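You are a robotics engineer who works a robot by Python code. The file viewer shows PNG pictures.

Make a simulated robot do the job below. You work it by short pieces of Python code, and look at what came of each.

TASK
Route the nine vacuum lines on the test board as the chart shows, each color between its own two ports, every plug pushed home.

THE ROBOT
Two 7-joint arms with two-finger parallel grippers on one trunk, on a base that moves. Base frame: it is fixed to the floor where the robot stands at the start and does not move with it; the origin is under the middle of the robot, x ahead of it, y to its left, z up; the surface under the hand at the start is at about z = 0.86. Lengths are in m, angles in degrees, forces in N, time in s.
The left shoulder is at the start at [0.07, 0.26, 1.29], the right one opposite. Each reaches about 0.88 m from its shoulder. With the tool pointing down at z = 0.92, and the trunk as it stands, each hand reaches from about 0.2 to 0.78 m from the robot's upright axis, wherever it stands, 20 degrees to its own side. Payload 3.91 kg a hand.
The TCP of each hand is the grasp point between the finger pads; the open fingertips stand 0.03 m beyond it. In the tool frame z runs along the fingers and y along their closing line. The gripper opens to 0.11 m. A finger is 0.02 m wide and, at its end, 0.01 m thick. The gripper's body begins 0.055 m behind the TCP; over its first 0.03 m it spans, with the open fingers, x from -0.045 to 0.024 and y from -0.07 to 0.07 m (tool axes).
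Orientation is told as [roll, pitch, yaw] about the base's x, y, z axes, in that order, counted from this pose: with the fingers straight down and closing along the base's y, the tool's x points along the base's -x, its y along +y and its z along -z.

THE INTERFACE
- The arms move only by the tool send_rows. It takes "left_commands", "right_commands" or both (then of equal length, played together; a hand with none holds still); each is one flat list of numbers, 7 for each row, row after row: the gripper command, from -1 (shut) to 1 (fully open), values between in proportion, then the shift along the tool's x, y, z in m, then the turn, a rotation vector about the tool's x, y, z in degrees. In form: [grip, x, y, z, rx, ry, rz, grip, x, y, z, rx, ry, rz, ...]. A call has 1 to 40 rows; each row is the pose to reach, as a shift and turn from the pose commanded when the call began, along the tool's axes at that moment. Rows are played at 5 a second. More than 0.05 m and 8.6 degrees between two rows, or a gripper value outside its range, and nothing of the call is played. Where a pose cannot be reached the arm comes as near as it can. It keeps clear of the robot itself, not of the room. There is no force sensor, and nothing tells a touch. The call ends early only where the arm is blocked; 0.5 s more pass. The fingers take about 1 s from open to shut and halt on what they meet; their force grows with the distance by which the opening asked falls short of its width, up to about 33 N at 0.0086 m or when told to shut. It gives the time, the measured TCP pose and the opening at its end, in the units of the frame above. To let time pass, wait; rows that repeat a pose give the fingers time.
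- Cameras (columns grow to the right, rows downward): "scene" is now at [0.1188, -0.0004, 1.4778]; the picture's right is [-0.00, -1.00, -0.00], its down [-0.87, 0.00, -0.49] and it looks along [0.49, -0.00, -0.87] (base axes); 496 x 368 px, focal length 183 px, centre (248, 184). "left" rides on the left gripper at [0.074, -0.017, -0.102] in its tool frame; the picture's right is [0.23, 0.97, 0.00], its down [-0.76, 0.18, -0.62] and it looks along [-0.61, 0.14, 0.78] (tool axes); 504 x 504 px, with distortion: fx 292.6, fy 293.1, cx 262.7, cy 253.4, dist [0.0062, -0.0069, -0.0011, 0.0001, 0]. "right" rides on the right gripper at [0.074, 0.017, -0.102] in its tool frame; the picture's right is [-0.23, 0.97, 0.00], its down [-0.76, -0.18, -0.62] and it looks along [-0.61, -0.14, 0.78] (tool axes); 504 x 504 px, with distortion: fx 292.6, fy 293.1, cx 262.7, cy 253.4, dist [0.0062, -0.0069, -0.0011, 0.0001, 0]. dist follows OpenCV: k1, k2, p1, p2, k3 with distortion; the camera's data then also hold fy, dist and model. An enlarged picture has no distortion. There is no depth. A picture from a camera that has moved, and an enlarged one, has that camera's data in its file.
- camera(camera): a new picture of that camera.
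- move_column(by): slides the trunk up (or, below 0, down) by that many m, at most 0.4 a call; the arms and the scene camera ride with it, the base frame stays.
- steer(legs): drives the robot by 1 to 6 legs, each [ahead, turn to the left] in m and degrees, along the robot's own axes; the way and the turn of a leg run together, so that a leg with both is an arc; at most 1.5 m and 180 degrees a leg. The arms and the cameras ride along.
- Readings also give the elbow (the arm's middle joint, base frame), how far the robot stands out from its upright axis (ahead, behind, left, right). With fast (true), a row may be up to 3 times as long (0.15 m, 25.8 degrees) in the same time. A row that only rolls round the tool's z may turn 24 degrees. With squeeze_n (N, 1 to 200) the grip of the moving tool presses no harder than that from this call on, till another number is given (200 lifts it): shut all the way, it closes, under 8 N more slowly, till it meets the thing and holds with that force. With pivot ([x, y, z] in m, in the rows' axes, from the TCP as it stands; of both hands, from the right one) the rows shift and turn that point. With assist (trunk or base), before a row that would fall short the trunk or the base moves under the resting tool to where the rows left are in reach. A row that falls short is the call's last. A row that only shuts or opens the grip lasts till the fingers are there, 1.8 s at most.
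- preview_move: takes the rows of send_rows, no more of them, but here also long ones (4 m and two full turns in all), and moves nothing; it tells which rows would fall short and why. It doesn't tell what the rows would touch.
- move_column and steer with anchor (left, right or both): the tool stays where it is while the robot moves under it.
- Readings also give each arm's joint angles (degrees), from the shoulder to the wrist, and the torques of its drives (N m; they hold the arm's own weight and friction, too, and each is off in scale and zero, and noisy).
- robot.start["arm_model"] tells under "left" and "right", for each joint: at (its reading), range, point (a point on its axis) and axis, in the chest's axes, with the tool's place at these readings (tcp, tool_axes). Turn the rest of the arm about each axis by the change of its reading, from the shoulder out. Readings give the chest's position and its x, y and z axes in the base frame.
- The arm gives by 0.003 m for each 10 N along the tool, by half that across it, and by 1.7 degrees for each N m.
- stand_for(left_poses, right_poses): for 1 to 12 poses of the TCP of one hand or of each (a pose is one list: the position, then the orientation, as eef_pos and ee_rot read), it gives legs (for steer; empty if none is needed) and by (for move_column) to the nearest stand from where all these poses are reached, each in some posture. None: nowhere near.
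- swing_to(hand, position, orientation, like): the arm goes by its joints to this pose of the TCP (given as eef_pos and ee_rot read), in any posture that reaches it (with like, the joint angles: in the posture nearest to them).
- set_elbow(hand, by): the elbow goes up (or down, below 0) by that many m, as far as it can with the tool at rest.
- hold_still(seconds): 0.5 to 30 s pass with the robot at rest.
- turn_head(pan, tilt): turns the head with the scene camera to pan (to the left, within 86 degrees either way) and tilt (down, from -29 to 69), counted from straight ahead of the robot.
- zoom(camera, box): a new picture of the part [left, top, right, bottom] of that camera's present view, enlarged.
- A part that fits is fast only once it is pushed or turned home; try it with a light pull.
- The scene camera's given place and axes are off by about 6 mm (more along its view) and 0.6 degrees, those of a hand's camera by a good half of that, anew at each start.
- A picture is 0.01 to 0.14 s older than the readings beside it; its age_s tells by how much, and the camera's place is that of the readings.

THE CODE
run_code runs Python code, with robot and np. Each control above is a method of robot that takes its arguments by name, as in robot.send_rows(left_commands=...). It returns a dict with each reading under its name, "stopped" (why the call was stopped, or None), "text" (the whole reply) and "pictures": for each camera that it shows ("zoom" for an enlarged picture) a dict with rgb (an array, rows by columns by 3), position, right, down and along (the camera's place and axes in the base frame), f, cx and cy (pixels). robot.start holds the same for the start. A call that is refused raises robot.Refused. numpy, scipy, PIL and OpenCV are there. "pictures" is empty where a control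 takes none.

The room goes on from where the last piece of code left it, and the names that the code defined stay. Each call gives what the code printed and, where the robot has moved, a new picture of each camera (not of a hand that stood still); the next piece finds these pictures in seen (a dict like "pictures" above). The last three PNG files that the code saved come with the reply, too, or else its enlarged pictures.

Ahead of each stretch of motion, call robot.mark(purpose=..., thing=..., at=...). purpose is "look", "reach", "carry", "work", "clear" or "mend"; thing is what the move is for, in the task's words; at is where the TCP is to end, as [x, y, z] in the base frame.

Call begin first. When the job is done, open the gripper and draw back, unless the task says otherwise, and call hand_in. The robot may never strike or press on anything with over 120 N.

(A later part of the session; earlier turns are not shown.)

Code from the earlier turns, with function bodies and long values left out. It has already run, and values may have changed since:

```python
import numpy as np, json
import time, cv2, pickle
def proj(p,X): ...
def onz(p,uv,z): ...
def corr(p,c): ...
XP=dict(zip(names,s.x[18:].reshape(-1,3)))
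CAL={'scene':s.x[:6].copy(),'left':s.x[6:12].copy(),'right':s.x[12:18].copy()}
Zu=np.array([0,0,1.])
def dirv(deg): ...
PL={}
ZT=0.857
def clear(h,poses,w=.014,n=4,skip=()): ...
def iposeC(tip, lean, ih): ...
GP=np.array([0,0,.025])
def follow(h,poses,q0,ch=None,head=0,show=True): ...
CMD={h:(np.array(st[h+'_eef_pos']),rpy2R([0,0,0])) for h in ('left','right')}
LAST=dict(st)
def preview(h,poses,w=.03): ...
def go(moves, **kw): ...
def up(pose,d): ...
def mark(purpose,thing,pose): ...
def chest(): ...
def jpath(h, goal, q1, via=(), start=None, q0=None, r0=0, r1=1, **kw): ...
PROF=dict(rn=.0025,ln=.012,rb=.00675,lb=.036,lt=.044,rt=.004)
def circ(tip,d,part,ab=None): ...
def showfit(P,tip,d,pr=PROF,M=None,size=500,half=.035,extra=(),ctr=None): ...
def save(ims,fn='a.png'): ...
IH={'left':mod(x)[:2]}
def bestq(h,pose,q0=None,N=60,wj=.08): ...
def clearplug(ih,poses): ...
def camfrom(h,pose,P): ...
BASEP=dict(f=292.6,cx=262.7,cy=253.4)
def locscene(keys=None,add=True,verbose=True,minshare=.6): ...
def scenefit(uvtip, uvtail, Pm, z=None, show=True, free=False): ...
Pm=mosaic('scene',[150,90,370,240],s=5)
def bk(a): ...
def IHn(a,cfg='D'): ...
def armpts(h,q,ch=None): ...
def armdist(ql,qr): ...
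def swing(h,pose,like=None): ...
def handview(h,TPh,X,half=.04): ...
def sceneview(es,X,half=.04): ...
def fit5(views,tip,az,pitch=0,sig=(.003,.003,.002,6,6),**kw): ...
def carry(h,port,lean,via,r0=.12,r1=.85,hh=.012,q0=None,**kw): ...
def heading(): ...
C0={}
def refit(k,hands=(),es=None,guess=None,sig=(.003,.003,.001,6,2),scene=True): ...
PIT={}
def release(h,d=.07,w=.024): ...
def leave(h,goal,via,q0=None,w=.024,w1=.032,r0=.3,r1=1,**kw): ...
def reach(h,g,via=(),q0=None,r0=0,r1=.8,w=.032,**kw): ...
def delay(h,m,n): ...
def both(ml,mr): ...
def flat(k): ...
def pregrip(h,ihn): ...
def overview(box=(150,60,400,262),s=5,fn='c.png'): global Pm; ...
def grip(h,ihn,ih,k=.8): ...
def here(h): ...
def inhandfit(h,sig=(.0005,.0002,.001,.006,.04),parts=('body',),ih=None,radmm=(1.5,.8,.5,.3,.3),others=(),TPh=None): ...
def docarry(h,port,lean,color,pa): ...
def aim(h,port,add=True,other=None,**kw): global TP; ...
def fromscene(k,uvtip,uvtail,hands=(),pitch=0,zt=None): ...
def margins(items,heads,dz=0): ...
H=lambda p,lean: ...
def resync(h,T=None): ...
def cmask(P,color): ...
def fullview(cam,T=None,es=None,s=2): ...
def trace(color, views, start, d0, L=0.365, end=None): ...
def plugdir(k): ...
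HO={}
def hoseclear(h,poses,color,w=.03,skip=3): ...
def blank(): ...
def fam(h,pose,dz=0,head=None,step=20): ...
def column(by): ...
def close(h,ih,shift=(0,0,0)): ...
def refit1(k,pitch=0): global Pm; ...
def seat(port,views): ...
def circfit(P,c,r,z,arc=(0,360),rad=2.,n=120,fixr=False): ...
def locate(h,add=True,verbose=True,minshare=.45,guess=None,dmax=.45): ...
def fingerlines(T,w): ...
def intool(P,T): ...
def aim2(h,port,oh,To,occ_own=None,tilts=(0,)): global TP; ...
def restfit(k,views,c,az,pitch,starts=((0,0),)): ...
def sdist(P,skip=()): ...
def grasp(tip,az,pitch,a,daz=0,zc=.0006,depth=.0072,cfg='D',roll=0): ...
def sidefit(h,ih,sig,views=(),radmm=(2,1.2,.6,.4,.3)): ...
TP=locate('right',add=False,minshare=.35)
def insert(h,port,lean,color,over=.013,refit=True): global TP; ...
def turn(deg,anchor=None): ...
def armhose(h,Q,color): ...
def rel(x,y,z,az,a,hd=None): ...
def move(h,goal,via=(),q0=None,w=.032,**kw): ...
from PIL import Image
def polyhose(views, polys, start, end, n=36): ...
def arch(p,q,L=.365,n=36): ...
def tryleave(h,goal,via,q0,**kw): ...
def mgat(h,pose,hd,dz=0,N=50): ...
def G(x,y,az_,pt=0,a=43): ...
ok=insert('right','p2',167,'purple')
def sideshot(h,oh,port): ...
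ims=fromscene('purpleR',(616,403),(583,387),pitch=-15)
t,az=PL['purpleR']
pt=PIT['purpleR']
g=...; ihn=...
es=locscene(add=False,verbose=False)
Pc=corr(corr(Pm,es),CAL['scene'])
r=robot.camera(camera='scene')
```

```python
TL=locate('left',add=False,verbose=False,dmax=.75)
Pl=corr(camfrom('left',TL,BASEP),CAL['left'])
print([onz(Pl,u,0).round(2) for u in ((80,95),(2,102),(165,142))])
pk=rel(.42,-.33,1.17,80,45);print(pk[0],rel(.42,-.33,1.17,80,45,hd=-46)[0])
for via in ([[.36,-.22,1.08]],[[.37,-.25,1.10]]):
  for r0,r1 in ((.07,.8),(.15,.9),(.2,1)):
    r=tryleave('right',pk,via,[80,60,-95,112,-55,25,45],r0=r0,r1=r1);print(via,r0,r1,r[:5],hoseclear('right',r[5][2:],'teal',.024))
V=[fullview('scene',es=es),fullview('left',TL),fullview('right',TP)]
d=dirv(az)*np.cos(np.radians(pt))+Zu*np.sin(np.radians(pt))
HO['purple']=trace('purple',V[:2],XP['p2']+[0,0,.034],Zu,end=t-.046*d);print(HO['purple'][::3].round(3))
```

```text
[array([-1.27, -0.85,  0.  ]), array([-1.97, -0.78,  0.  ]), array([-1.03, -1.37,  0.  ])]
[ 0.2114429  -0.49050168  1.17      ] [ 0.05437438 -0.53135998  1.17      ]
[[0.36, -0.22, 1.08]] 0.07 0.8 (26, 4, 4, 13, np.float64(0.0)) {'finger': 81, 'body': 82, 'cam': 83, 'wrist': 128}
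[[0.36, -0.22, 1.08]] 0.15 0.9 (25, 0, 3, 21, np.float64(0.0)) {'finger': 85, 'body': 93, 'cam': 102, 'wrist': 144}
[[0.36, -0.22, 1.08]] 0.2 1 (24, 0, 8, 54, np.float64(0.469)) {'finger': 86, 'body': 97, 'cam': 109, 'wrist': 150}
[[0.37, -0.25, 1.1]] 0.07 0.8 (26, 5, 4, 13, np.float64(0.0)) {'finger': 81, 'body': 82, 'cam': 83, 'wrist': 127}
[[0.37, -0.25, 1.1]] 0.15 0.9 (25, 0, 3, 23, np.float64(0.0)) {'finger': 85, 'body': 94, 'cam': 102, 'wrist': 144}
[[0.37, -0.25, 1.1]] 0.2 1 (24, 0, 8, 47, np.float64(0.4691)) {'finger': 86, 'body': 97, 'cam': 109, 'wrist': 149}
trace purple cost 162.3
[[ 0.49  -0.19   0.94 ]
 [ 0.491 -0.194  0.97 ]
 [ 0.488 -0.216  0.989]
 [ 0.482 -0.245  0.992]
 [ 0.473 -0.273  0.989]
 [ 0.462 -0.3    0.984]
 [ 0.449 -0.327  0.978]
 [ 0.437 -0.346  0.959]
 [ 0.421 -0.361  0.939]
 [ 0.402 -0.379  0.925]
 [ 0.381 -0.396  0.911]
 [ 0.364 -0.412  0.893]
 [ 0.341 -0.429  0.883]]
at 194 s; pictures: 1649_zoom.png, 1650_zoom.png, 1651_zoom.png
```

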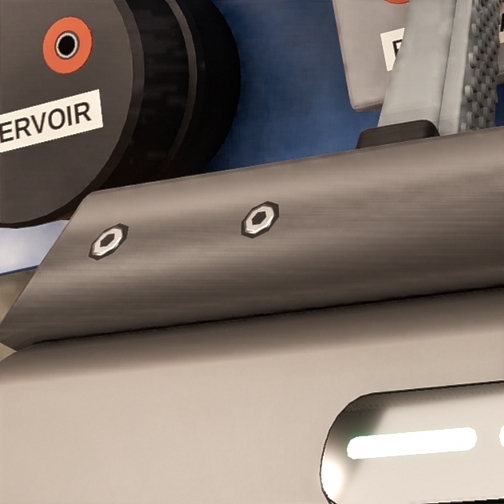

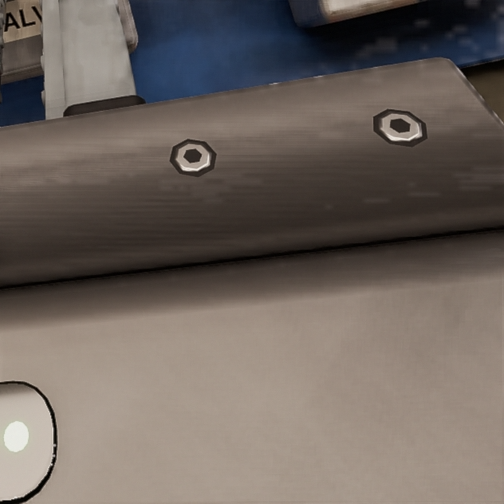

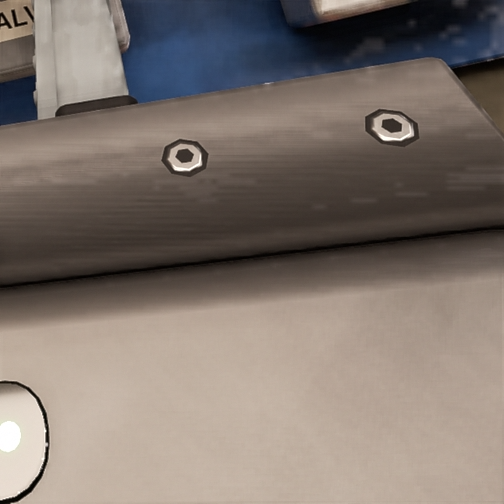

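```python
def tryleave(h,goal,via,q0,back_=(.03,.07),**kw):
    n0=up(C0[h],-.0125);q1,mg=bestq(h,goal,q0=q0);f=n0[0]+n0[1]@GP;zz=n0[1][:,2]
    pa=jpath(h,goal,q1,via=[f-b*zz for b in back_]+list(via),start=n0,**kw)
    o=follow(h,pa,LAST[h+'_joint angles'],chest()[0],heading(),show=False)
    return len(pa),round(min(x[2] for x in o)),int(np.argmin([x[2] for x in o])),round(max(np.abs(np.diff([x[0] for x in o],axis=0)).max(1))),round(max(x[1] for x in o),4),pa
def leave(h,goal,via,q0=None,w=.024,w1=.032,r0=.3,r1=1,back_=(.03,.07),**kw):
    n0=up(C0[h],-.0125);q1,mg=bestq(h,goal,q0=q0);f=n0[0]+n0[1]@GP;zz=n0[1][:,2]
    pa=jpath(h,goal,q1,via=[f-b*zz for b in back_]+list(via),start=n0,r0=r0,r1=r1,**kw)
    W=[0.,w]+list(np.interp(np.arange(len(pa)),[5,max(6,len(pa)*.6)],[w,w1]));pa=[n0,n0]+pa
    print('leave',h,len(pa),'margin',round(mg),q1.round(),preview(h,pa));o=follow(h,pa,LAST[h+'_joint angles'],chest()[0],heading());print(' ',clear(h,pa[4:],w1))
    return pa,W,[x[0] for x in o]
for p in ((.42,-.33,1.16,80,45),(.42,-.30,1.15,90,40)):
 pk=rel(*p)
 for via in ([[.39,-.23,1.03]],[[.40,-.24,1.06]]):
  for r0,r1 in ((.06,.6),(.06,.8),(.1,.7)):
    r=tryleave('right',pk,via,[80,60,-95,112,-55,25,45],back_=(.03,.05),r0=r0,r1=r1);print(p,via,r0,r1,r[:5],hoseclear('right',r[5][2:],'purple',.024))
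```

```text
(0.42, -0.33, 1.16, 80, 45) [[0.39, -0.23, 1.03]] 0.06 0.6 (28, 12, 5, 8, np.float64(0.0)) {'finger': 29, 'body': 69, 'cam': 97, 'wrist': 122}
(0.42, -0.33, 1.16, 80, 45) [[0.39, -0.23, 1.03]] 0.06 0.8 (25, 7, 5, 11, np.float64(0.0)) {'finger': 30, 'body': 74, 'cam': 102, 'wrist': 127}
(0.42, -0.33, 1.16, 80, 45) [[0.39, -0.23, 1.03]] 0.1 0.7 (27, 6, 5, 11, np.float64(0.0)) {'finger': 31, 'body': 77, 'cam': 107, 'wrist': 132}
(0.42, -0.33, 1.16, 80, 45) [[0.4, -0.24, 1.06]] 0.06 0.6 (28, 10, 5, 9, np.float64(0.0)) {'finger': 29, 'body': 70, 'cam': 99, 'wrist': 124}
(0.42, -0.33, 1.16, 80, 45) [[0.4, -0.24, 1.06]] 0.06 0.8 (25, 7, 5, 11, np.float64(0.0)) {'finger': 31, 'body': 74, 'cam': 103, 'wrist': 128}
(0.42, -0.33, 1.16, 80, 45) [[0.4, -0.24, 1.06]] 0.1 0.7 (27, 7, 5, 11, np.float64(0.0)) {'finger': 31, 'body': 78, 'cam': 108, 'wrist': 133}
(0.42, -0.3, 1.15, 90, 40) [[0.39, -0.23, 1.03]] 0.06 0.6 (26, 11, 5, 9, np.float64(0.0)) {'finger': 30, 'body': 69, 'cam': 97, 'wrist': 123}
(0.42, -0.3, 1.15, 90, 40) [[0.39, -0.23, 1.03]] 0.06 0.8 (24, 8, 5, 11, np.float64(0.0)) {'finger': 31, 'body': 73, 'cam': 102, 'wrist': 127}
(0.42, -0.3, 1.15, 90, 40) [[0.39, -0.23, 1.03]] 0.1 0.7 (25, 7, 5, 11, np.float64(0.0)) {'finger': 31, 'body': 77, 'cam': 107, 'wrist': 132}
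(0.42, -0.3, 1.15, 90, 40) [[0.4, -0.24, 1.06]] 0.06 0.6 (26, 11, 5, 9, np.float64(0.0)) {'finger': 29, 'body': 70, 'cam': 98, 'wrist': 123}
(0.42, -0.3, 1.15, 90, 40) [[0.4, -0.24, 1.06]] 0.06 0.8 (24, 8, 5, 11, np.float64(0.0)) {'finger': 31, 'body': 74, 'cam': 102, 'wrist': 127}
(0.42, -0.3, 1.15, 90, 40) [[0.4, -0.24, 1.06]] 0.1 0.7 (25, 6, 4, 11, np.float64(0.0)) {'finger': 31, 'body': 78, 'cam': 107, 'wrist': 133}
at 194 s; pictures: none, as the robot has not moved
```

```python
pk=rel(.42,-.33,1.16,80,45)
mr=leave('right',pk,[[.39,-.23,1.03]],q0=[80,60,-95,112,-55,25,45],back_=(.03,.05),r0=.06,r1=.62)
mark('clear','purple line plug in purge valve',pk);go({'right':mr[:2]})
mark('reach','purple line free plug',g);turn(-17.5)
resync('left');resync('right')
TL=locate('left',add=False,dmax=.75);TR=locate('right',add=False,dmax=.75)
overview((60,80,370,256),4)
```

```text
leave right 30 margin 24 [ 83.  79. -92. 120. -47.  22.  56.] every row is in reach
  follow right: n 30, max err 0.0000, min margin 2@7, max step 13, end [ 71  79 -77 120 -51  22  56] elbow [-0.15 -0.63  1.37]
  finger-plug_p2 14mm@0, finger-purge 22mm@0, finger-tank 56mm@0, finger-board 59mm@0
right t 201.6 pos [ 0.2099 -0.4901  1.1597] err mm [-1.5  0.4 -0.3] deg [-0.13 -0.17 -0.19] open 0.0323 q [ 63  78 -67 120 -53  21  55] chest z 1.3987 stopped None
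left t 203.2 pos [ 0.4797 -0.0949  1.1515] err mm [-0.1 -1.1  1.5] deg [ 0.36  0.06 -0.15] open 0.0318 q [ 66  69 -67 124 -64  18  55] chest z 1.4007 stopped None
right t 203.2 pos [ 0.0529 -0.5309  1.1601] err mm [-1.5  0.2  0.1] deg [-0.29 -0.08 -0.21] open 0.0323 q [ 63  78 -67 120 -53  21  56] chest z 1.4007 stopped None
[-0.001, -0.0004, -46.1] [0.0004, -0.0002, 1.4007] -46.09 None
resync left [-0.3 -1.3  0.4]
resync right [-1.3  0.   0.3]
locate left true-cmd mm [-0.53  0.64 -0.54] deg [ 0.1   0.04 -0.04] tank(0.47,0.4)
locate right true-cmd mm [ 1.06  0.07 -0.34] deg [-0.16 -0.05 -0.05] c1(1.00,0.2) c2(0.68,0.2) p1(1.00,0.4) p2(0.71,0.0) tank(0.68,0.4)
at 203 s; pictures: scene, right, left, c.png
```

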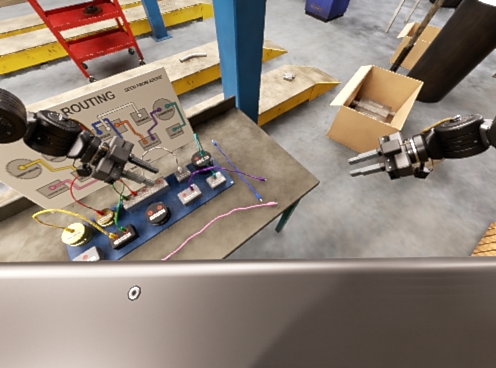

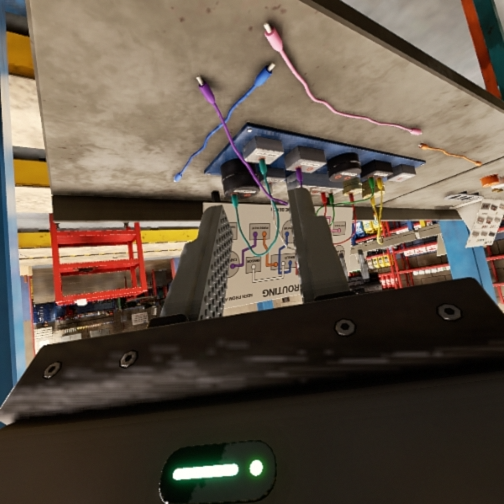

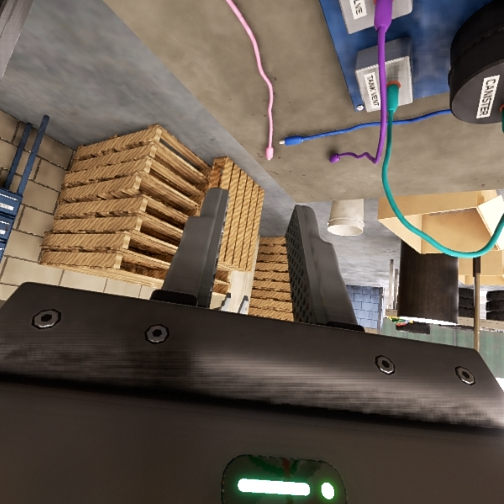

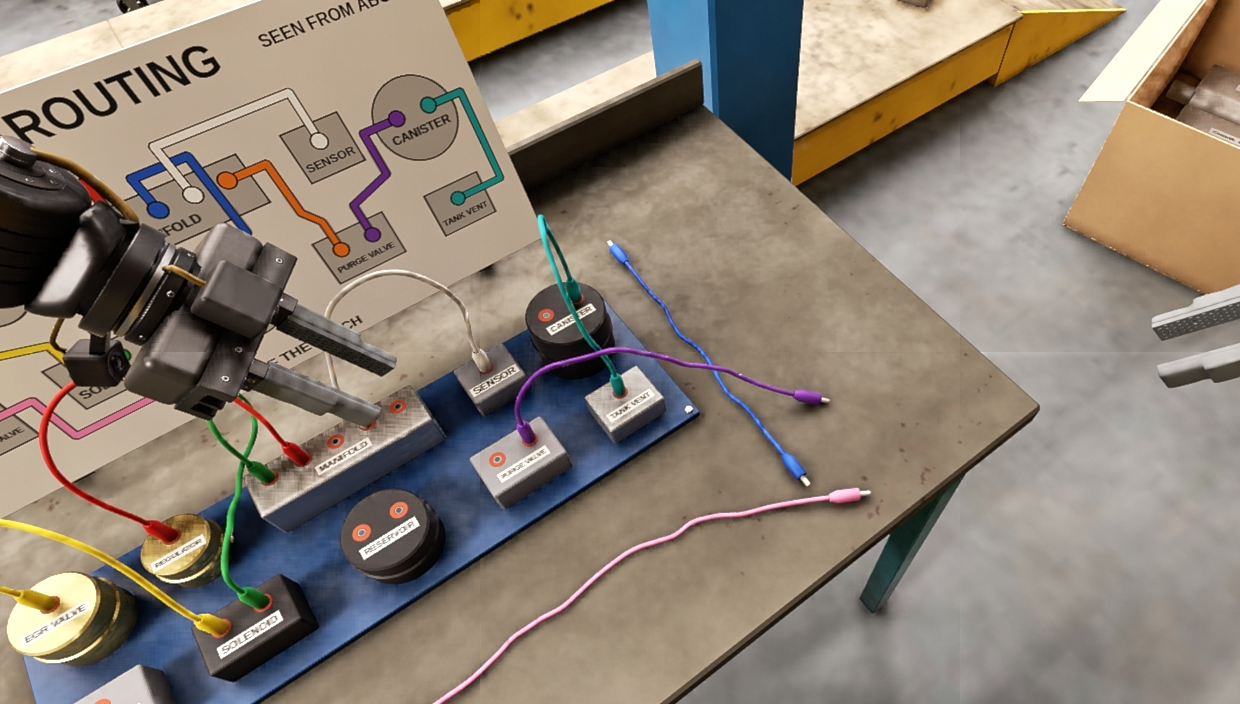

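```python
ims=fromscene('purpleR',(830,401),(795,395),hands=[('right',TR),('left',TL)],pitch=-22)
es=locscene(add=False,verbose=False)
s1=seat('p2',[handview('right',TR,XP['p2']+[0,0,.015]),sceneview(es,XP['p2']+[0,0,.015])])
s2=seat('sen',[sceneview(es,XP['sen']+[0,0,.015])])
t,az=PL['purpleR'];pt=PIT['purpleR'];d=dirv(az)*np.cos(np.radians(pt))+Zu*np.sin(np.radians(pt))
V=[fullview('scene',es=es),fullview('left',TL),fullview('right',TR)]
HO['purple']=trace('purple',V,XP['p2']+[0,0,.034],Zu,end=t-.046*d)
HO['teal']=trace('teal',V,XP['tank']+[0,0,.034],Zu,end=XP['c2']+[0,0,.034]);print(HO['teal'][::3].round(3))
save(ims);save(s1+s2,'b.png')
```

```text
plug tip [ 0.3056 -0.4641  0.8645] mid z-ZP mm 4.6 az -137.9 pitch -17.1 sd [0.11 0.05 0.08] [0.2 0.4]
p2 depth mm 10.41 +- 0.13 tilt [-0.  0.]
sen depth mm 11.04 +- 0.6 tilt [0.  0.2]
trace purple cost 65.8
trace teal cost 127.8
[[ 0.468 -0.295  0.935]
 [ 0.47  -0.292  0.964]
 [ 0.473 -0.284  0.993]
 [ 0.473 -0.278  1.022]
 [ 0.481 -0.279  1.051]
 [ 0.497 -0.282  1.075]
 [ 0.52  -0.293  1.092]
 [ 0.544 -0.308  1.097]
 [ 0.561 -0.317  1.074]
 [ 0.574 -0.322  1.048]
 [ 0.584 -0.323  1.02 ]
 [ 0.586 -0.325  0.991]
 [ 0.583 -0.323  0.961]]
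at 203 s; pictures: a.png, b.png
```

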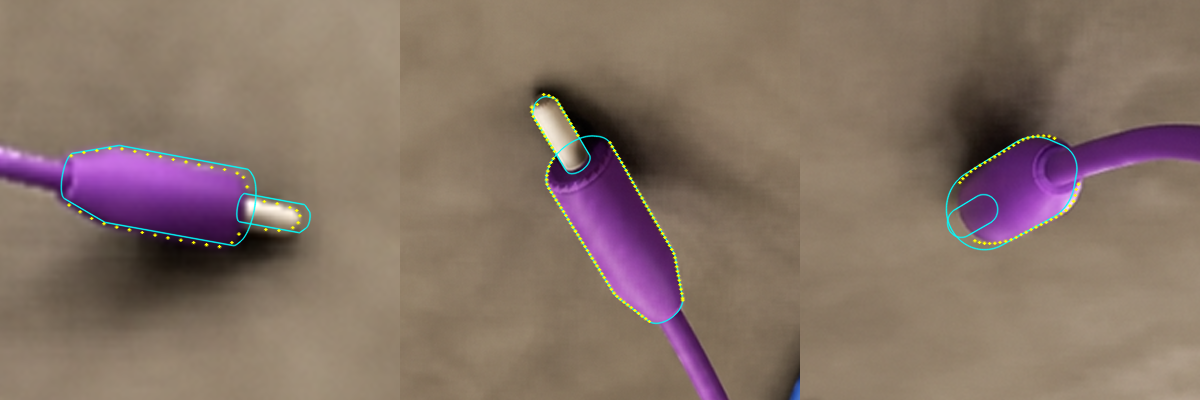

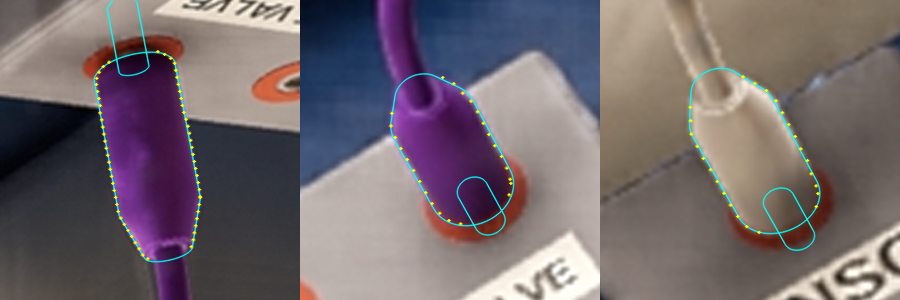

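```python
def shot(h,T,port,half=.022,size=560,z=.014):
    v=handview(h,T,XP[port]+[0,0,z],half)
    return v
out=[]
for port in ('p2','tank'):
    v=handview('right',TR,XP[port]+[0,0,.015],.025);seat(port,[v])
    out.append(cv2.resize(v['rgb'],(560,560)))
    print(v['rgb'].shape,v['f'])
save(out)
out=[]
for port in ('p2','tank'):
    try:
        v=handview('left',TL,XP[port]+[0,0,.015],.025);seat(port,[v]);out.append(cv2.resize(v['rgb'],(560,560)))
    except Exception as e: print(port,e)
if out: save(out,'b.png')
print(PROF)
```

```text
p2 depth mm 10.41 +- 0.17 tilt [0.  0.1]
(504, 504, 3) 1756.7
tank depth mm 11.21 +- 0.17 tilt [ 0.1 -0. ]
(504, 504, 3) 1756.7
p2 depth mm 11.38 +- 0.36 tilt [-0.   0.9]
tank depth mm 10.57 +- 0.25 tilt [-0.7 -0.9]
{'rn': 0.0025, 'ln': 0.0121, 'rb': 0.00677, 'lb': 0.0362, 'lt': 0.0442, 'rt': 0.004}
at 203 s; pictures: a.png, b.png
```

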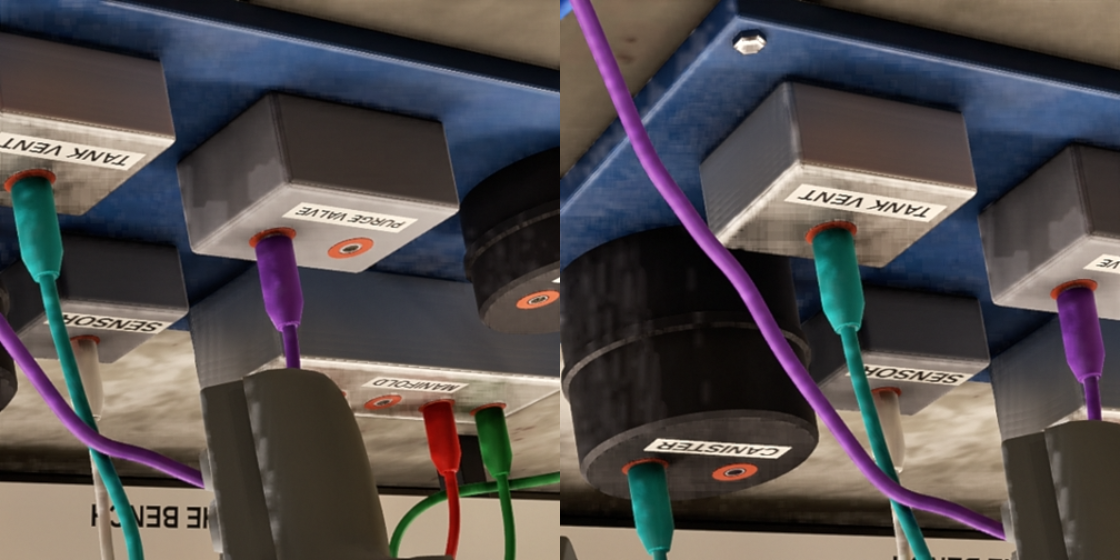

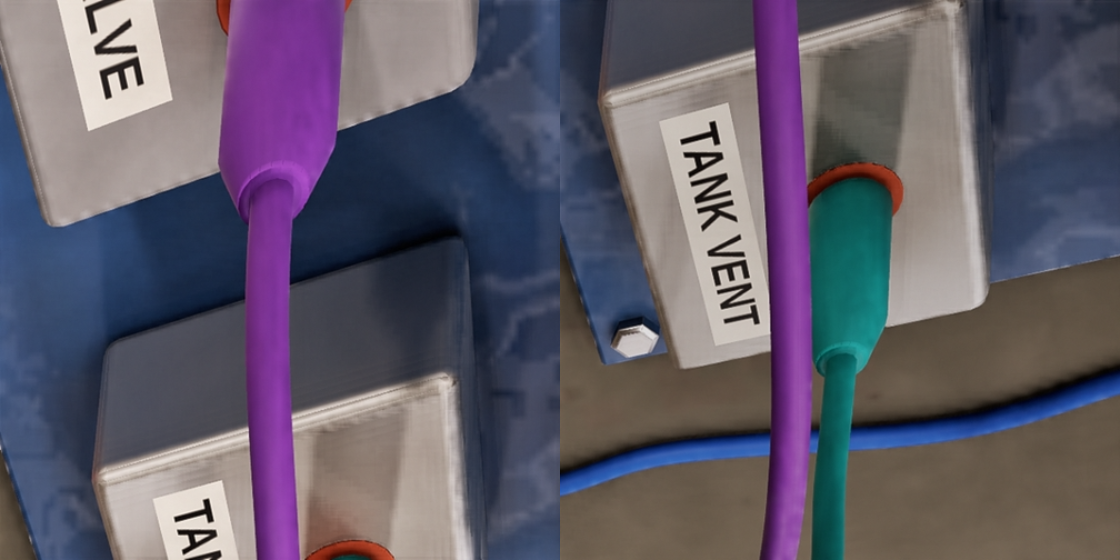

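```python
t=np.array([.3064,-.4636,.8628]);az=223.;pt=-19.5
for a in (18,21,24,27):
    g,ihn=grasp(t,az,pt,a);q,mg=bestq('left',g,q0=[60,0,-100,65,-50,0,25]);print(a,q.round(),round(mg),hoseclear('left',[g],'purple',.032),hoseclear('left',[g],'teal',.032),clear('left',[g],.032))
g,ihn=grasp(t,az,pt,22)
m=reach('left',g,via=[[.37,-.26,1.11],[.315,-.42,1.0]],q0=[60,0,-100,65,-50,0,25],r1=.85)
print(hoseclear('left',m[0],'purple',.032),hoseclear('left',m[0],'teal',.032),hoseclear('left',m[0],'white',.032),armhose('left',m[2],'teal'),min(armdist(q,np.array(LAST['right_joint angles'])) for q in m[2]))
```

```text
18 [  66.   -8. -101.   43.  -54.    0.   50.] 15 {'finger': 17, 'body': 44, 'cam': 20, 'wrist': 69} {'finger': 176, 'body': 151, 'cam': 70, 'wrist': 95} finger-table 6mm@0, cam-plug_tank 73mm@0, cam-tank 74mm@0, body-table 83mm@0
21 [  65.   -6. -100.   46.  -51.    1.   50.] 17 {'finger': 17, 'body': 40, 'cam': 11, 'wrist': 62} {'finger': 173, 'body': 145, 'cam': 64, 'wrist': 85} finger-table 6mm@0, cam-plug_tank 65mm@0, cam-tank 67mm@0, body-table 80mm@0
24 [  65.   -4. -101.   49.  -48.    2.   50.] 19 {'finger': 16, 'body': 36, 'cam': 4, 'wrist': 55} {'finger': 170, 'body': 139, 'cam': 59, 'wrist': 73} finger-table 6mm@0, cam-plug_tank 57mm@0, cam-tank 59mm@0, body-table 78mm@0
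27 [ 62.  -2. -92.  49. -50.  -1.  43.] 21 {'finger': 16, 'body': 32, 'cam': 1, 'wrist': 48} {'finger': 167, 'body': 134, 'cam': 56, 'wrist': 62} finger-table 5mm@0, cam-plug_tank 50mm@0, cam-tank 51mm@0, cam-board 71mm@0
reach left 18 margin 18 [  66.   -5. -102.   48.  -49.    3.   51.] every row is in reach
  follow left: n 18, max err 0.0000, min margin 18@17, max step 8, end [  66   -5 -101   47  -50    2   50] elbow [ 0.42 -0.16  1.24]
  finger-table 58mm@14, cam-plug_tank 98mm@14, cam-tank 109mm@14, cam-can 122mm@14 | finger-table 6mm@0, cam-plug_tank 62mm@0, cam-tank 64mm@0, body-table 79mm@0
{'finger': 16, 'body': 39, 'cam': 8, 'wrist': 60} {'finger': 93, 'body': 77, 'cam': 62, 'wrist': 81} {'finger': 117, 'body': 100, 'cam': 122, 'wrist': 139} 81 0.22236382050652315
at 203 s; pictures: scene
```

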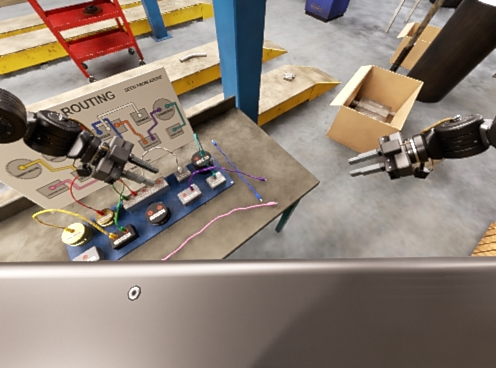

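```python
g,ihn=grasp(t,az,pt,21)
m=reach('left',g,via=[[.37,-.26,1.11],[.315,-.42,1.0]],q0=[60,0,-100,65,-50,0,25],r1=.85)
mark('reach','purple line free plug',g);go({'left':m[:2]})
ih,im=pregrip('left',ihn);print(ihn,ih);save([im])
```

```text
reach left 18 margin 17 [ 65.  -6. -99.  46. -52.   0.  49.] every row is in reach
  follow left: n 18, max err 0.0000, min margin 17@17, max step 8, end [  66   -6 -101   47  -51    2   50] elbow [ 0.42 -0.16  1.24]
  finger-table 58mm@14, cam-plug_tank 101mm@14, cam-tank 112mm@14, cam-can 124mm@14 | finger-table 6mm@0, cam-plug_tank 65mm@0, cam-tank 67mm@0, body-table 80mm@0
left t 207.2 pos [ 0.3293 -0.4408  0.8951] err mm [-0.8  0.7 -2.7] deg [ 0.48  0.04 -0.14] open 0.0318 q [ 64  -6 -95  44 -54  -2  45] chest z 1.4025 stopped None
inhand change axial,y,e2 [-0.19  2.05  0.53] tilt [ 0.67 -0.39] sd [0.21 0.03 0.08] [0.08 0.14]
(array([-1.77516109e-02,  3.19274219e-17,  4.42772643e-02]), array([-7.60405966e-01,  1.26435016e-16,  6.49448048e-01])) (array([-0.01783171,  0.0023623 ,  0.04388247]), array([-0.75596006,  0.01172064,  0.65451281]))
at 207 s; pictures: scene, left, a.png
```

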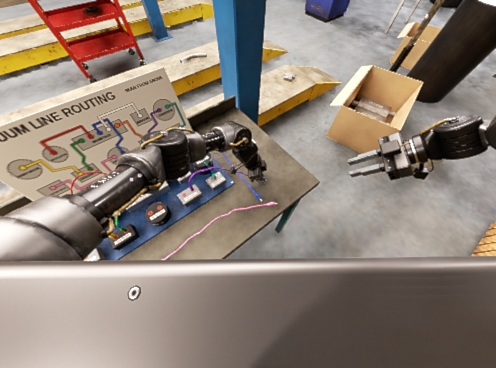

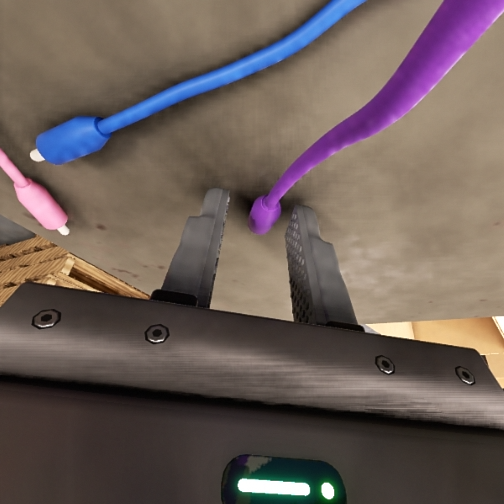

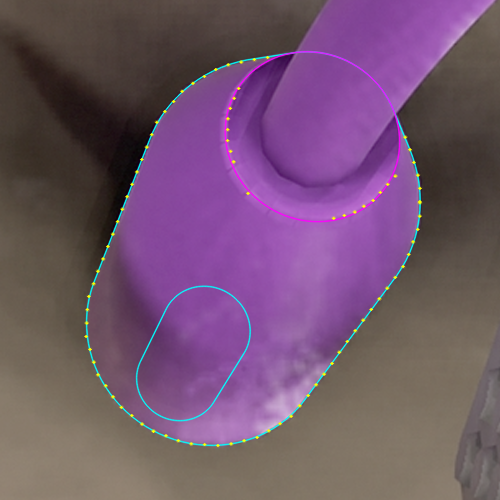

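```python
im=grip('left',ihn,ih);save([im]);print(IH['left'])
s0=here('left');print(s0)
HO['white']=arch('sen','m4');HO['teal0']=arch('tank','c2')
def trycarry(h,port,lean,via,q0,hh=.007,last=None,**kw):
    ip=iposeC(XP[port]+[0,0,hh],lean,IH[h]);q1,mg=bestq(h,ip,q0=q0);f=ip[0]+ip[1]@GP
    pa=jpath(h,ip,q1,via=[np.array(v) for v in via]+[f+(np.array([0,0,.03])+.004*dirv(lean) if last is None else last)],**kw)
    o=follow(h,pa,LAST[h+'_joint angles'],chest()[0],heading(),show=False)
    return pa,[x[0] for x in o],(len(pa),round(min(x[2] for x in o)),int(np.argmin([x[2] for x in o])),round(max(np.abs(np.diff([x[0] for x in o],axis=0)).max(1))),round(float(max(x[1] for x in o)),4))
for lean in (126,132):
 for vi,via in enumerate(([[.37,-.33,1.03],[.45,-.235,1.07],[.535,-.245,1.04]],[[.37,-.33,1.03],[.44,-.22,1.05],[.53,-.235,1.01]],[[.38,-.34,1.04],[.47,-.25,1.085],[.55,-.262,1.05]])):
  for r0,r1 in ((.1,.75),(.1,.85),(.2,.8)):
    pa,Q,info=trycarry('left','c1',lean,[s0+[0,.004,.05]]+via,[59,17,-90,84,-22,-49,-85],last=np.array([0,0,.022])+.01*dirv(lean),r0=r0,r1=r1)
    tl=np.array([p+R@(IH['left'][0]-.044*IH['left'][1]) for p,R in pa])
    print(lean,vi,r0,r1,info,'teal',min(hoseclear('left',pa,'teal',.014).values()),min(hoseclear('left',pa,'teal0',.014).values()),'white',min(hoseclear('left',pa,'white',.014).values()),'span',np.linalg.norm(tl-XP['p2']-[0,0,.034],axis=1).max().round(3))
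```

```text
shift mm [ 1.1 -1.2  0.5]
left t 208.0 pos [ 0.3292 -0.4401  0.8961] err mm [-2.   2.6 -2.1] deg [ 0.41 -0.03 -0.11] open 0.0121 q [ 64  -7 -95  43 -54  -2  45] chest z 1.4025 stopped None
inhand change axial,y,e2 [ 0.05 -0.08  0.26] tilt [ 0.85 -0.38] sd [0.24 0.04 0.09] [0.14 0.18]
(array([-0.01780639,  0.00031662,  0.04414616]), array([-0.75153822,  0.0148594 ,  0.65952217]))
[ 0.32469122 -0.44878111  0.87488967]
126 0 0.1 0.75 (23, 8, 15, 32, 0.0) teal 4 19 white 14 span 0.295
126 0 0.1 0.85 (22, 10, 13, 21, 0.0) teal 3 19 white 14 span 0.295
126 0 0.2 0.8 (24, 10, 15, 21, 0.0) teal 4 19 white 14 span 0.295
126 1 0.1 0.75 (23, 8, 15, 54, 0.0) teal 3 19 white 14 span 0.295
126 1 0.1 0.85 (22, 9, 13, 26, 0.0) teal 4 19 white 14 span 0.295
126 1 0.2 0.8 (24, 9, 15, 28, 0.0) teal 4 19 white 14 span 0.295
126 2 0.1 0.75 (23, 11, 15, 26, 0.0) teal 3 19 white 14 span 0.294
126 2 0.1 0.85 (22, 13, 14, 19, 0.0) teal 3 19 white 14 span 0.294
126 2 0.2 0.8 (24, 12, 15, 20, 0.0) teal 4 19 white 14 span 0.295
132 0 0.1 0.75 (23, 8, 15, 38, 0.0) teal -2 14 white 21 span 0.295
132 0 0.1 0.85 (22, 9, 13, 22, 0.0) teal -2 14 white 21 span 0.295
132 0 0.2 0.8 (23, 9, 14, 23, 0.0) teal -2 14 white 21 span 0.294
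132 1 0.1 0.75 (23, 3, 16, 54, 0.0) teal -2 14 white 21 span 0.295
132 1 0.1 0.85 (22, 9, 13, 31, 0.0) teal -2 14 white 21 span 0.295
132 1 0.2 0.8 (23, 8, 14, 32, 0.0) teal -2 14 white 21 span 0.294
132 2 0.1 0.75 (23, 11, 15, 27, 0.0) teal -2 14 white 21 span 0.295
132 2 0.1 0.85 (22, 12, 14, 19, 0.0) teal -2 14 white 21 span 0.295
132 2 0.2 0.8 (23, 12, 15, 21, 0.0) teal -2 14 white 21 span 0.294
at 208 s; pictures: scene, left, a.png
```

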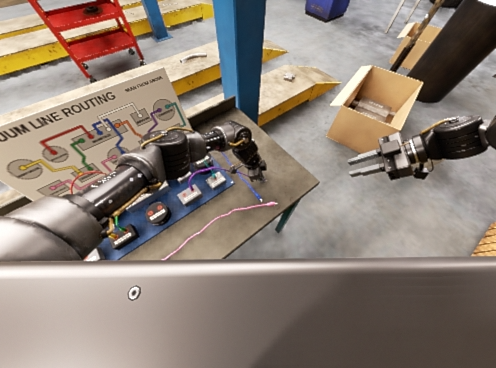

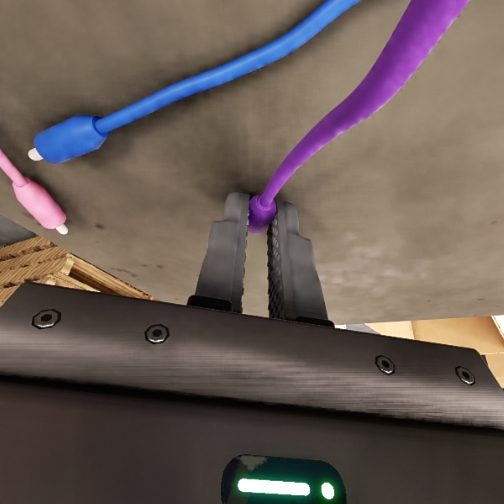

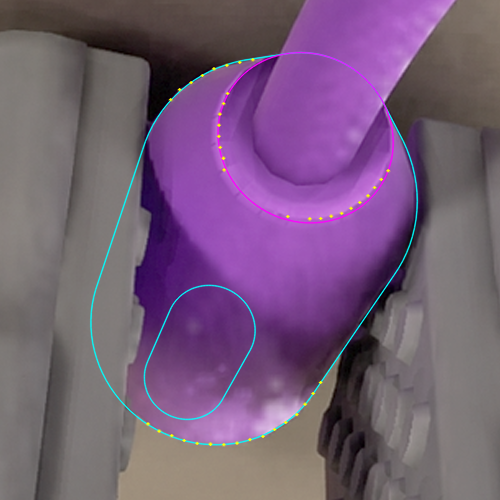

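```python
best=[]
for vi,via in enumerate(([[.38,-.34,1.04],[.47,-.25,1.085],[.55,-.262,1.05]],[[.38,-.35,1.04],[.47,-.27,1.11],[.555,-.27,1.07]],[[.38,-.33,1.01],[.46,-.24,1.05],[.54,-.25,1.03]])):
  for r0,r1 in ((.1,.85),(.15,.92),(.25,.9)):
    pa,Q,info=trycarry('left','c1',127,[s0+[0,.004,.05]]+via,[59,17,-90,84,-22,-49,-85],last=np.array([0,0,.022])+.01*dirv(127),r0=r0,r1=r1)
    print(vi,r0,r1,info,'teal',hoseclear('left',pa,'teal',.014),'white',min(hoseclear('left',pa,'white',.014).values()),min(clearplug(IH['left'],pa[4:-3])))
    if (vi,r0)==(0,.15):
        for q,p in zip(Q,pa): print('   ',q.round(),(p[0]+p[1]@GP).round(3),hoseclear('left',[p],'teal',.014))
```

```text
0 0.1 0.85 (22, 12, 14, 19, 0.0) teal {'finger': 14, 'body': 2, 'cam': 44, 'wrist': 41} white 15 54
0 0.15 0.92 (22, 14, 13, 17, 0.0) teal {'finger': 12, 'body': 2, 'cam': 40, 'wrist': 41} white 15 52
    [ 64.  -6. -94.  46. -55.  -3.  46.] [ 0.325 -0.449  0.882] {'finger': 172, 'body': 146, 'cam': 65, 'wrist': 87}
    [ 66.  -4. -94.  51. -57.  -4.  49.] [ 0.325 -0.448  0.901] {'finger': 171, 'body': 150, 'cam': 69, 'wrist': 90}
    [ 69.  -1. -93.  59. -59.  -5.  54.] [ 0.325 -0.443  0.933] {'finger': 172, 'body': 152, 'cam': 71, 'wrist': 96}
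    [ 72.   4. -93.  71. -60.  -8.  56.] [ 0.332 -0.426  0.963] {'finger': 161, 'body': 139, 'cam': 58, 'wrist': 96}
    [ 74.   9. -94.  83. -59. -11.  56.] [ 0.343 -0.404  0.987] {'finger': 141, 'body': 123, 'cam': 45, 'wrist': 93}
    [ 77.  14. -96.  92. -58. -14.  55.] [ 0.354 -0.382  1.007] {'finger': 123, 'body': 109, 'cam': 40, 'wrist': 98}
    [ 79.  18. -97. 100. -58. -17.  52.] [ 0.366 -0.362  1.024] {'finger': 108, 'body': 96, 'cam': 45, 'wrist': 98}
    [ 81.  22. -98. 106. -57. -21.  47.] [ 0.377 -0.344  1.037] {'finger': 94, 'body': 87, 'cam': 52, 'wrist': 101}
    [ 83.  25. -99. 112. -56. -24.  42.] [ 0.389 -0.327  1.048] {'finger': 80, 'body': 83, 'cam': 64, 'wrist': 109}
    [  84.   28. -100.  117.  -56.  -28.   37.] [ 0.401 -0.309  1.058] {'finger': 65, 'body': 82, 'cam': 80, 'wrist': 119}
    [  85.   32. -101.  122.  -56.  -32.   31.] [ 0.416 -0.29   1.067] {'finger': 49, 'body': 88, 'cam': 98, 'wrist': 133}
    [  85.   36. -102.  126.  -56.  -36.   25.] [ 0.431 -0.272  1.076] {'finger': 39, 'body': 96, 'cam': 118, 'wrist': 148}
    [  85.   39. -102.  129.  -56.  -39.   17.] [ 0.448 -0.258  1.082] {'finger': 35, 'body': 105, 'cam': 134, 'wrist': 160}
    [  85.   41. -102.  130.  -55.  -42.    8.] [ 0.465 -0.25   1.085] {'finger': 31, 'body': 108, 'cam': 144, 'wrist': 166}
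    [  83.   43. -101.  129.  -53.  -46.   -2.] [ 0.484 -0.251  1.083] {'finger': 22, 'body': 104, 'cam': 146, 'wrist': 163}
    [  80.   45. -100.  126.  -49.  -48.  -16.] [ 0.508 -0.253  1.076] {'finger': 12, 'body': 93, 'cam': 142, 'wrist': 153}
    [ 76.  47. -98. 122. -43. -51. -31.] [ 0.532 -0.257  1.064] {'finger': 23, 'body': 74, 'cam': 133, 'wrist': 134}
    [ 72.  47. -97. 119. -36. -54. -46.] [ 0.551 -0.262  1.049] {'finger': 29, 'body': 52, 'cam': 119, 'wrist': 113}
    [ 67.  45. -97. 114. -26. -57. -63.] [ 0.562 -0.272  1.024] {'finger': 35, 'body': 22, 'cam': 91, 'wrist': 85}
    [ 63.  43. -98. 109. -16. -58. -76.] [ 0.57  -0.282  0.997] {'finger': 31, 'body': 2, 'cam': 63, 'wrist': 58}
    [ 60.  42. -97. 105. -11. -56. -80.] [ 0.575 -0.289  0.979] {'finger': 22, 'body': 4, 'cam': 51, 'wrist': 45}
    [ 59.  42. -96. 104. -10. -56. -82.] [ 0.576 -0.291  0.973] {'finger': 19, 'body': 5, 'cam': 48, 'wrist': 41}
0 0.25 0.9 (23, 15, 14, 17, 0.0) teal {'finger': 13, 'body': 2, 'cam': 46, 'wrist': 41} white 15 54
1 0.1 0.85 (22, 14, 13, 18, 0.0) teal {'finger': 8, 'body': 2, 'cam': 42, 'wrist': 41} white 15 52
1 0.15 0.92 (22, 16, 13, 17, 0.0) teal {'finger': 8, 'body': 2, 'cam': 40, 'wrist': 41} white 15 50
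1 0.25 0.9 (24, 17, 0, 17, 0.0) teal {'finger': 7, 'body': 2, 'cam': 43, 'wrist': 41} white 15 50
2 0.1 0.85 (22, 14, 14, 19, 0.0) teal {'finger': 18, 'body': 2, 'cam': 30, 'wrist': 41} white 15 50
2 0.15 0.92 (22, 15, 13, 15, 0.0) teal {'finger': 18, 'body': 2, 'cam': 27, 'wrist': 41} white 15 48
2 0.25 0.9 (23, 16, 14, 15, 0.0) teal {'finger': 17, 'body': 2, 'cam': 32, 'wrist': 41} white 15 49
at 208 s; pictures: none, as the robot has not moved
```

```python
pa,Q,info=trycarry('left','c1',127,[s0+[0,.004,.05],[.38,-.33,1.015],[.46,-.24,1.055],[.54,-.25,1.035]],[59,17,-90,84,-22,-49,-85],last=np.array([0,0,.022])+.01*dirv(127),r0=.15,r1=.92)
tx=preview('left',pa+[up(pa[-1],-.032)],0);print(info,tx,clear('left',pa[2:]),min(armdist(q,np.array(LAST['right_joint angles'])) for q in Q));assert tx.startswith('every')
docarry('left','c1',127,'purple',pa)
aim('left','c1',other='right')
```

```text
(22, 15, 13, 16, 0.0) every row is in reach finger-plug_c2 15mm@19, finger-can 22mm@19, finger-plug_sen 62mm@19, finger-table 63mm@0 0.23048798015751076
left t 212.8 pos [ 0.5652 -0.2747  0.9892] err mm [ 0.3  1.2 -0.7] deg [ 0.58 -0.09 -0.23] open 0.0121 q [  66   40 -106  104  -12  -56  -74] chest z 1.3979 stopped None
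locate left true-cmd mm [-0.99  2.5  -1.26] deg [ 0.05  0.02 -0.01] c2(0.67,0.4)
inhand change axial,y,e2 [-0.    0.02 -0.01] tilt [-0.03  0.2 ] sd [0.15 0.03 0.06] [0.13 0.13]
tip-port mm [-1.07  2.6   5.73] axis tilt deg [-0.11  0.23]
no ports seen
at 213 s; pictures: scene, left, a.png
```

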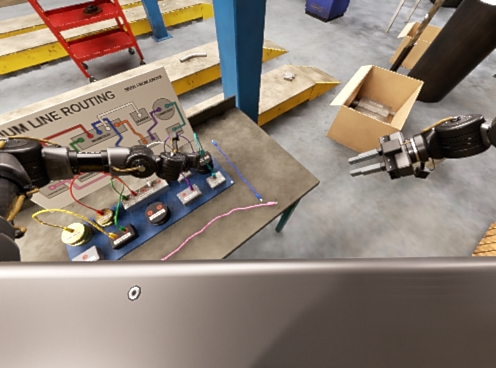

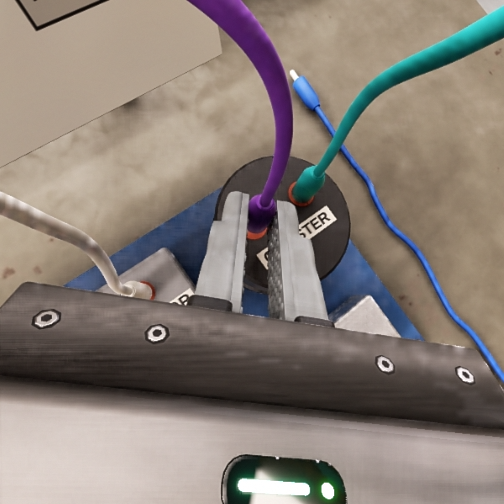

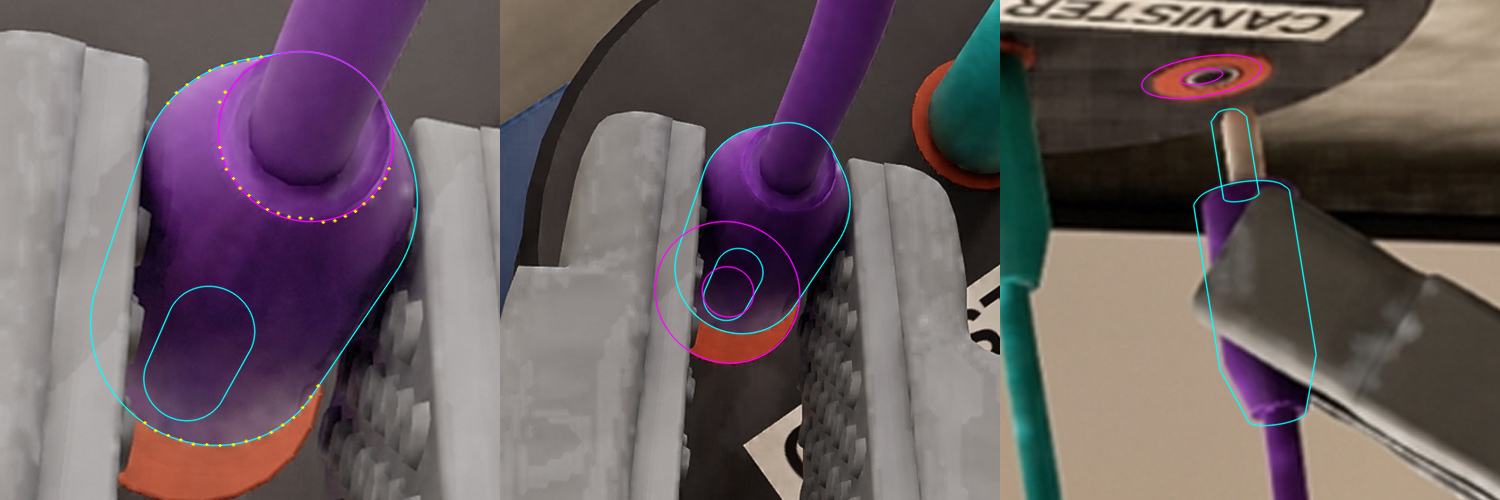

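```python
print(preview('left',[up(CMD['left'],-.015),up(CMD['left'],-.032)],0))
ok=insert('left','c1',127,'purple');print(ok)
sideshot('left','right','c1');overview((60,80,370,256),4)
```

```text
every row is in reach
left t 214.5 pos [ 0.5656 -0.2766  0.9711] err mm [-0.3  1.7 12.2] deg [-0.93 -0.8   0.16] open 0.0121 q [  64   39 -109  101   -1  -54  -80] chest z 1.3983 stopped None
tip-port mm [  0.17  -0.29 -11.74] axis tilt deg [ 0.81 -0.96]
force [ 0.7  6.7 34.6]
left t 215.6 pos [ 0.566  -0.2758  0.9723] err mm [ 0.1  2.5 -2.8] deg [ 0.73  0.13 -0.12] open 0.0121 q [  65   39 -107  102   -7  -55  -76] chest z 1.3993 stopped None
locate left true-cmd mm [-0.86  2.29 -3.  ] deg [ 0.    0.01 -0.02] c2(0.67,0.1)
inhand change axial,y,e2 [-0.02 -0.03  0.04] tilt [-0.11  0.01] sd [0.15 0.04 0.06] [0.14 0.14]
tip-port mm [  0.04   0.34 -10.95] axis tilt deg [-0.04  0.76]
force [-0.5  3.9 -5.1]
False
at 216 s; pictures: scene, left, a.png, c.png
```

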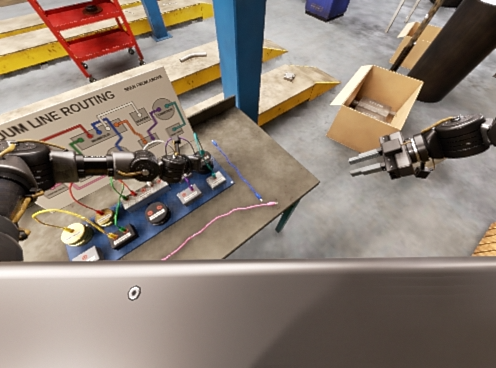

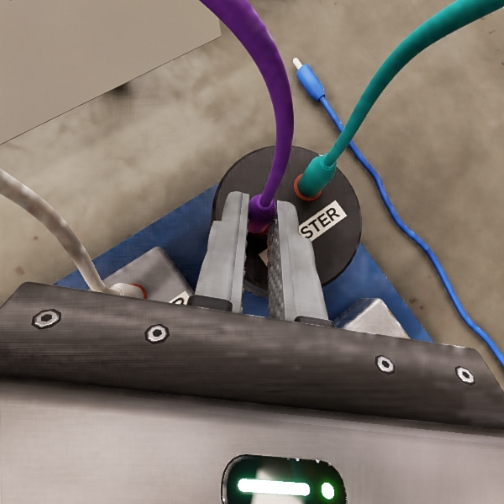

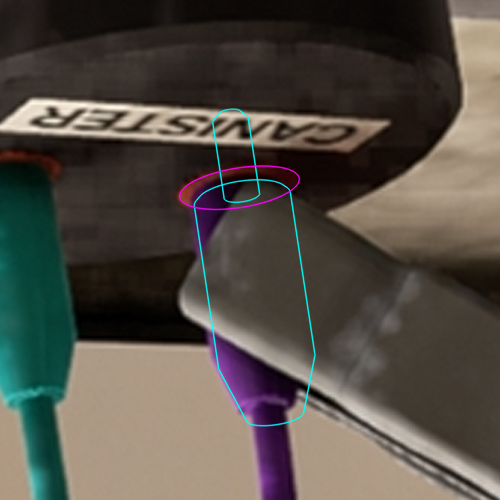

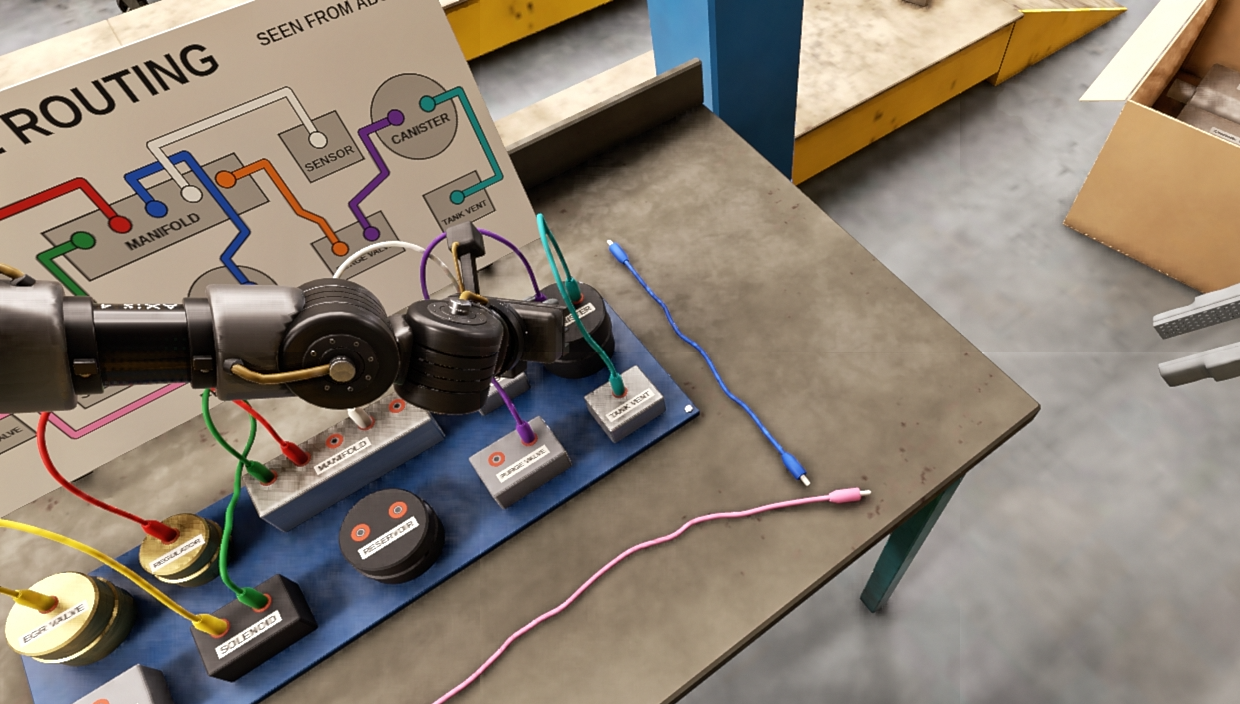

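```python
TR=locate('right',add=False,dmax=.75)
v=handview('right',TR,(XP['c1']+XP['c2'])/2+[0,0,.016],.04)
S=5;c=proj(v,(XP['c1']+XP['c2'])/2+[0,0,.016]).astype(int)
im=cv2.resize(v['rgb'][c[1]-80:c[1]+80,c[0]-110:c[0]+110],None,fx=S,fy=S,interpolation=cv2.INTER_CUBIC)
im=np.clip((im/255.)**.6*255,0,255).astype(np.uint8)
for port in ('c1','c2'):
    for X in (circ(XP[port],Zu,[(0,.00845)]),circ(XP[port]+[0,0,.0321],Zu,[(0,.004)])):
        for u in proj(v,X)[::3]:
            cv2.circle(im,tuple(((u-[c[0]-110,c[1]-80]+.5)*S-.5).round().astype(int).tolist()),1,(255,255,0),-1)
save([im])
```

```text
locate right true-cmd mm [ 0.29 -0.49 -0.04] deg [-0.13 -0.02 -0.12] c2(0.64,0.3) p1(1.00,0.3) p2(0.71,0.1) tank(0.68,0.4)
at 216 s; pictures: a.png
```

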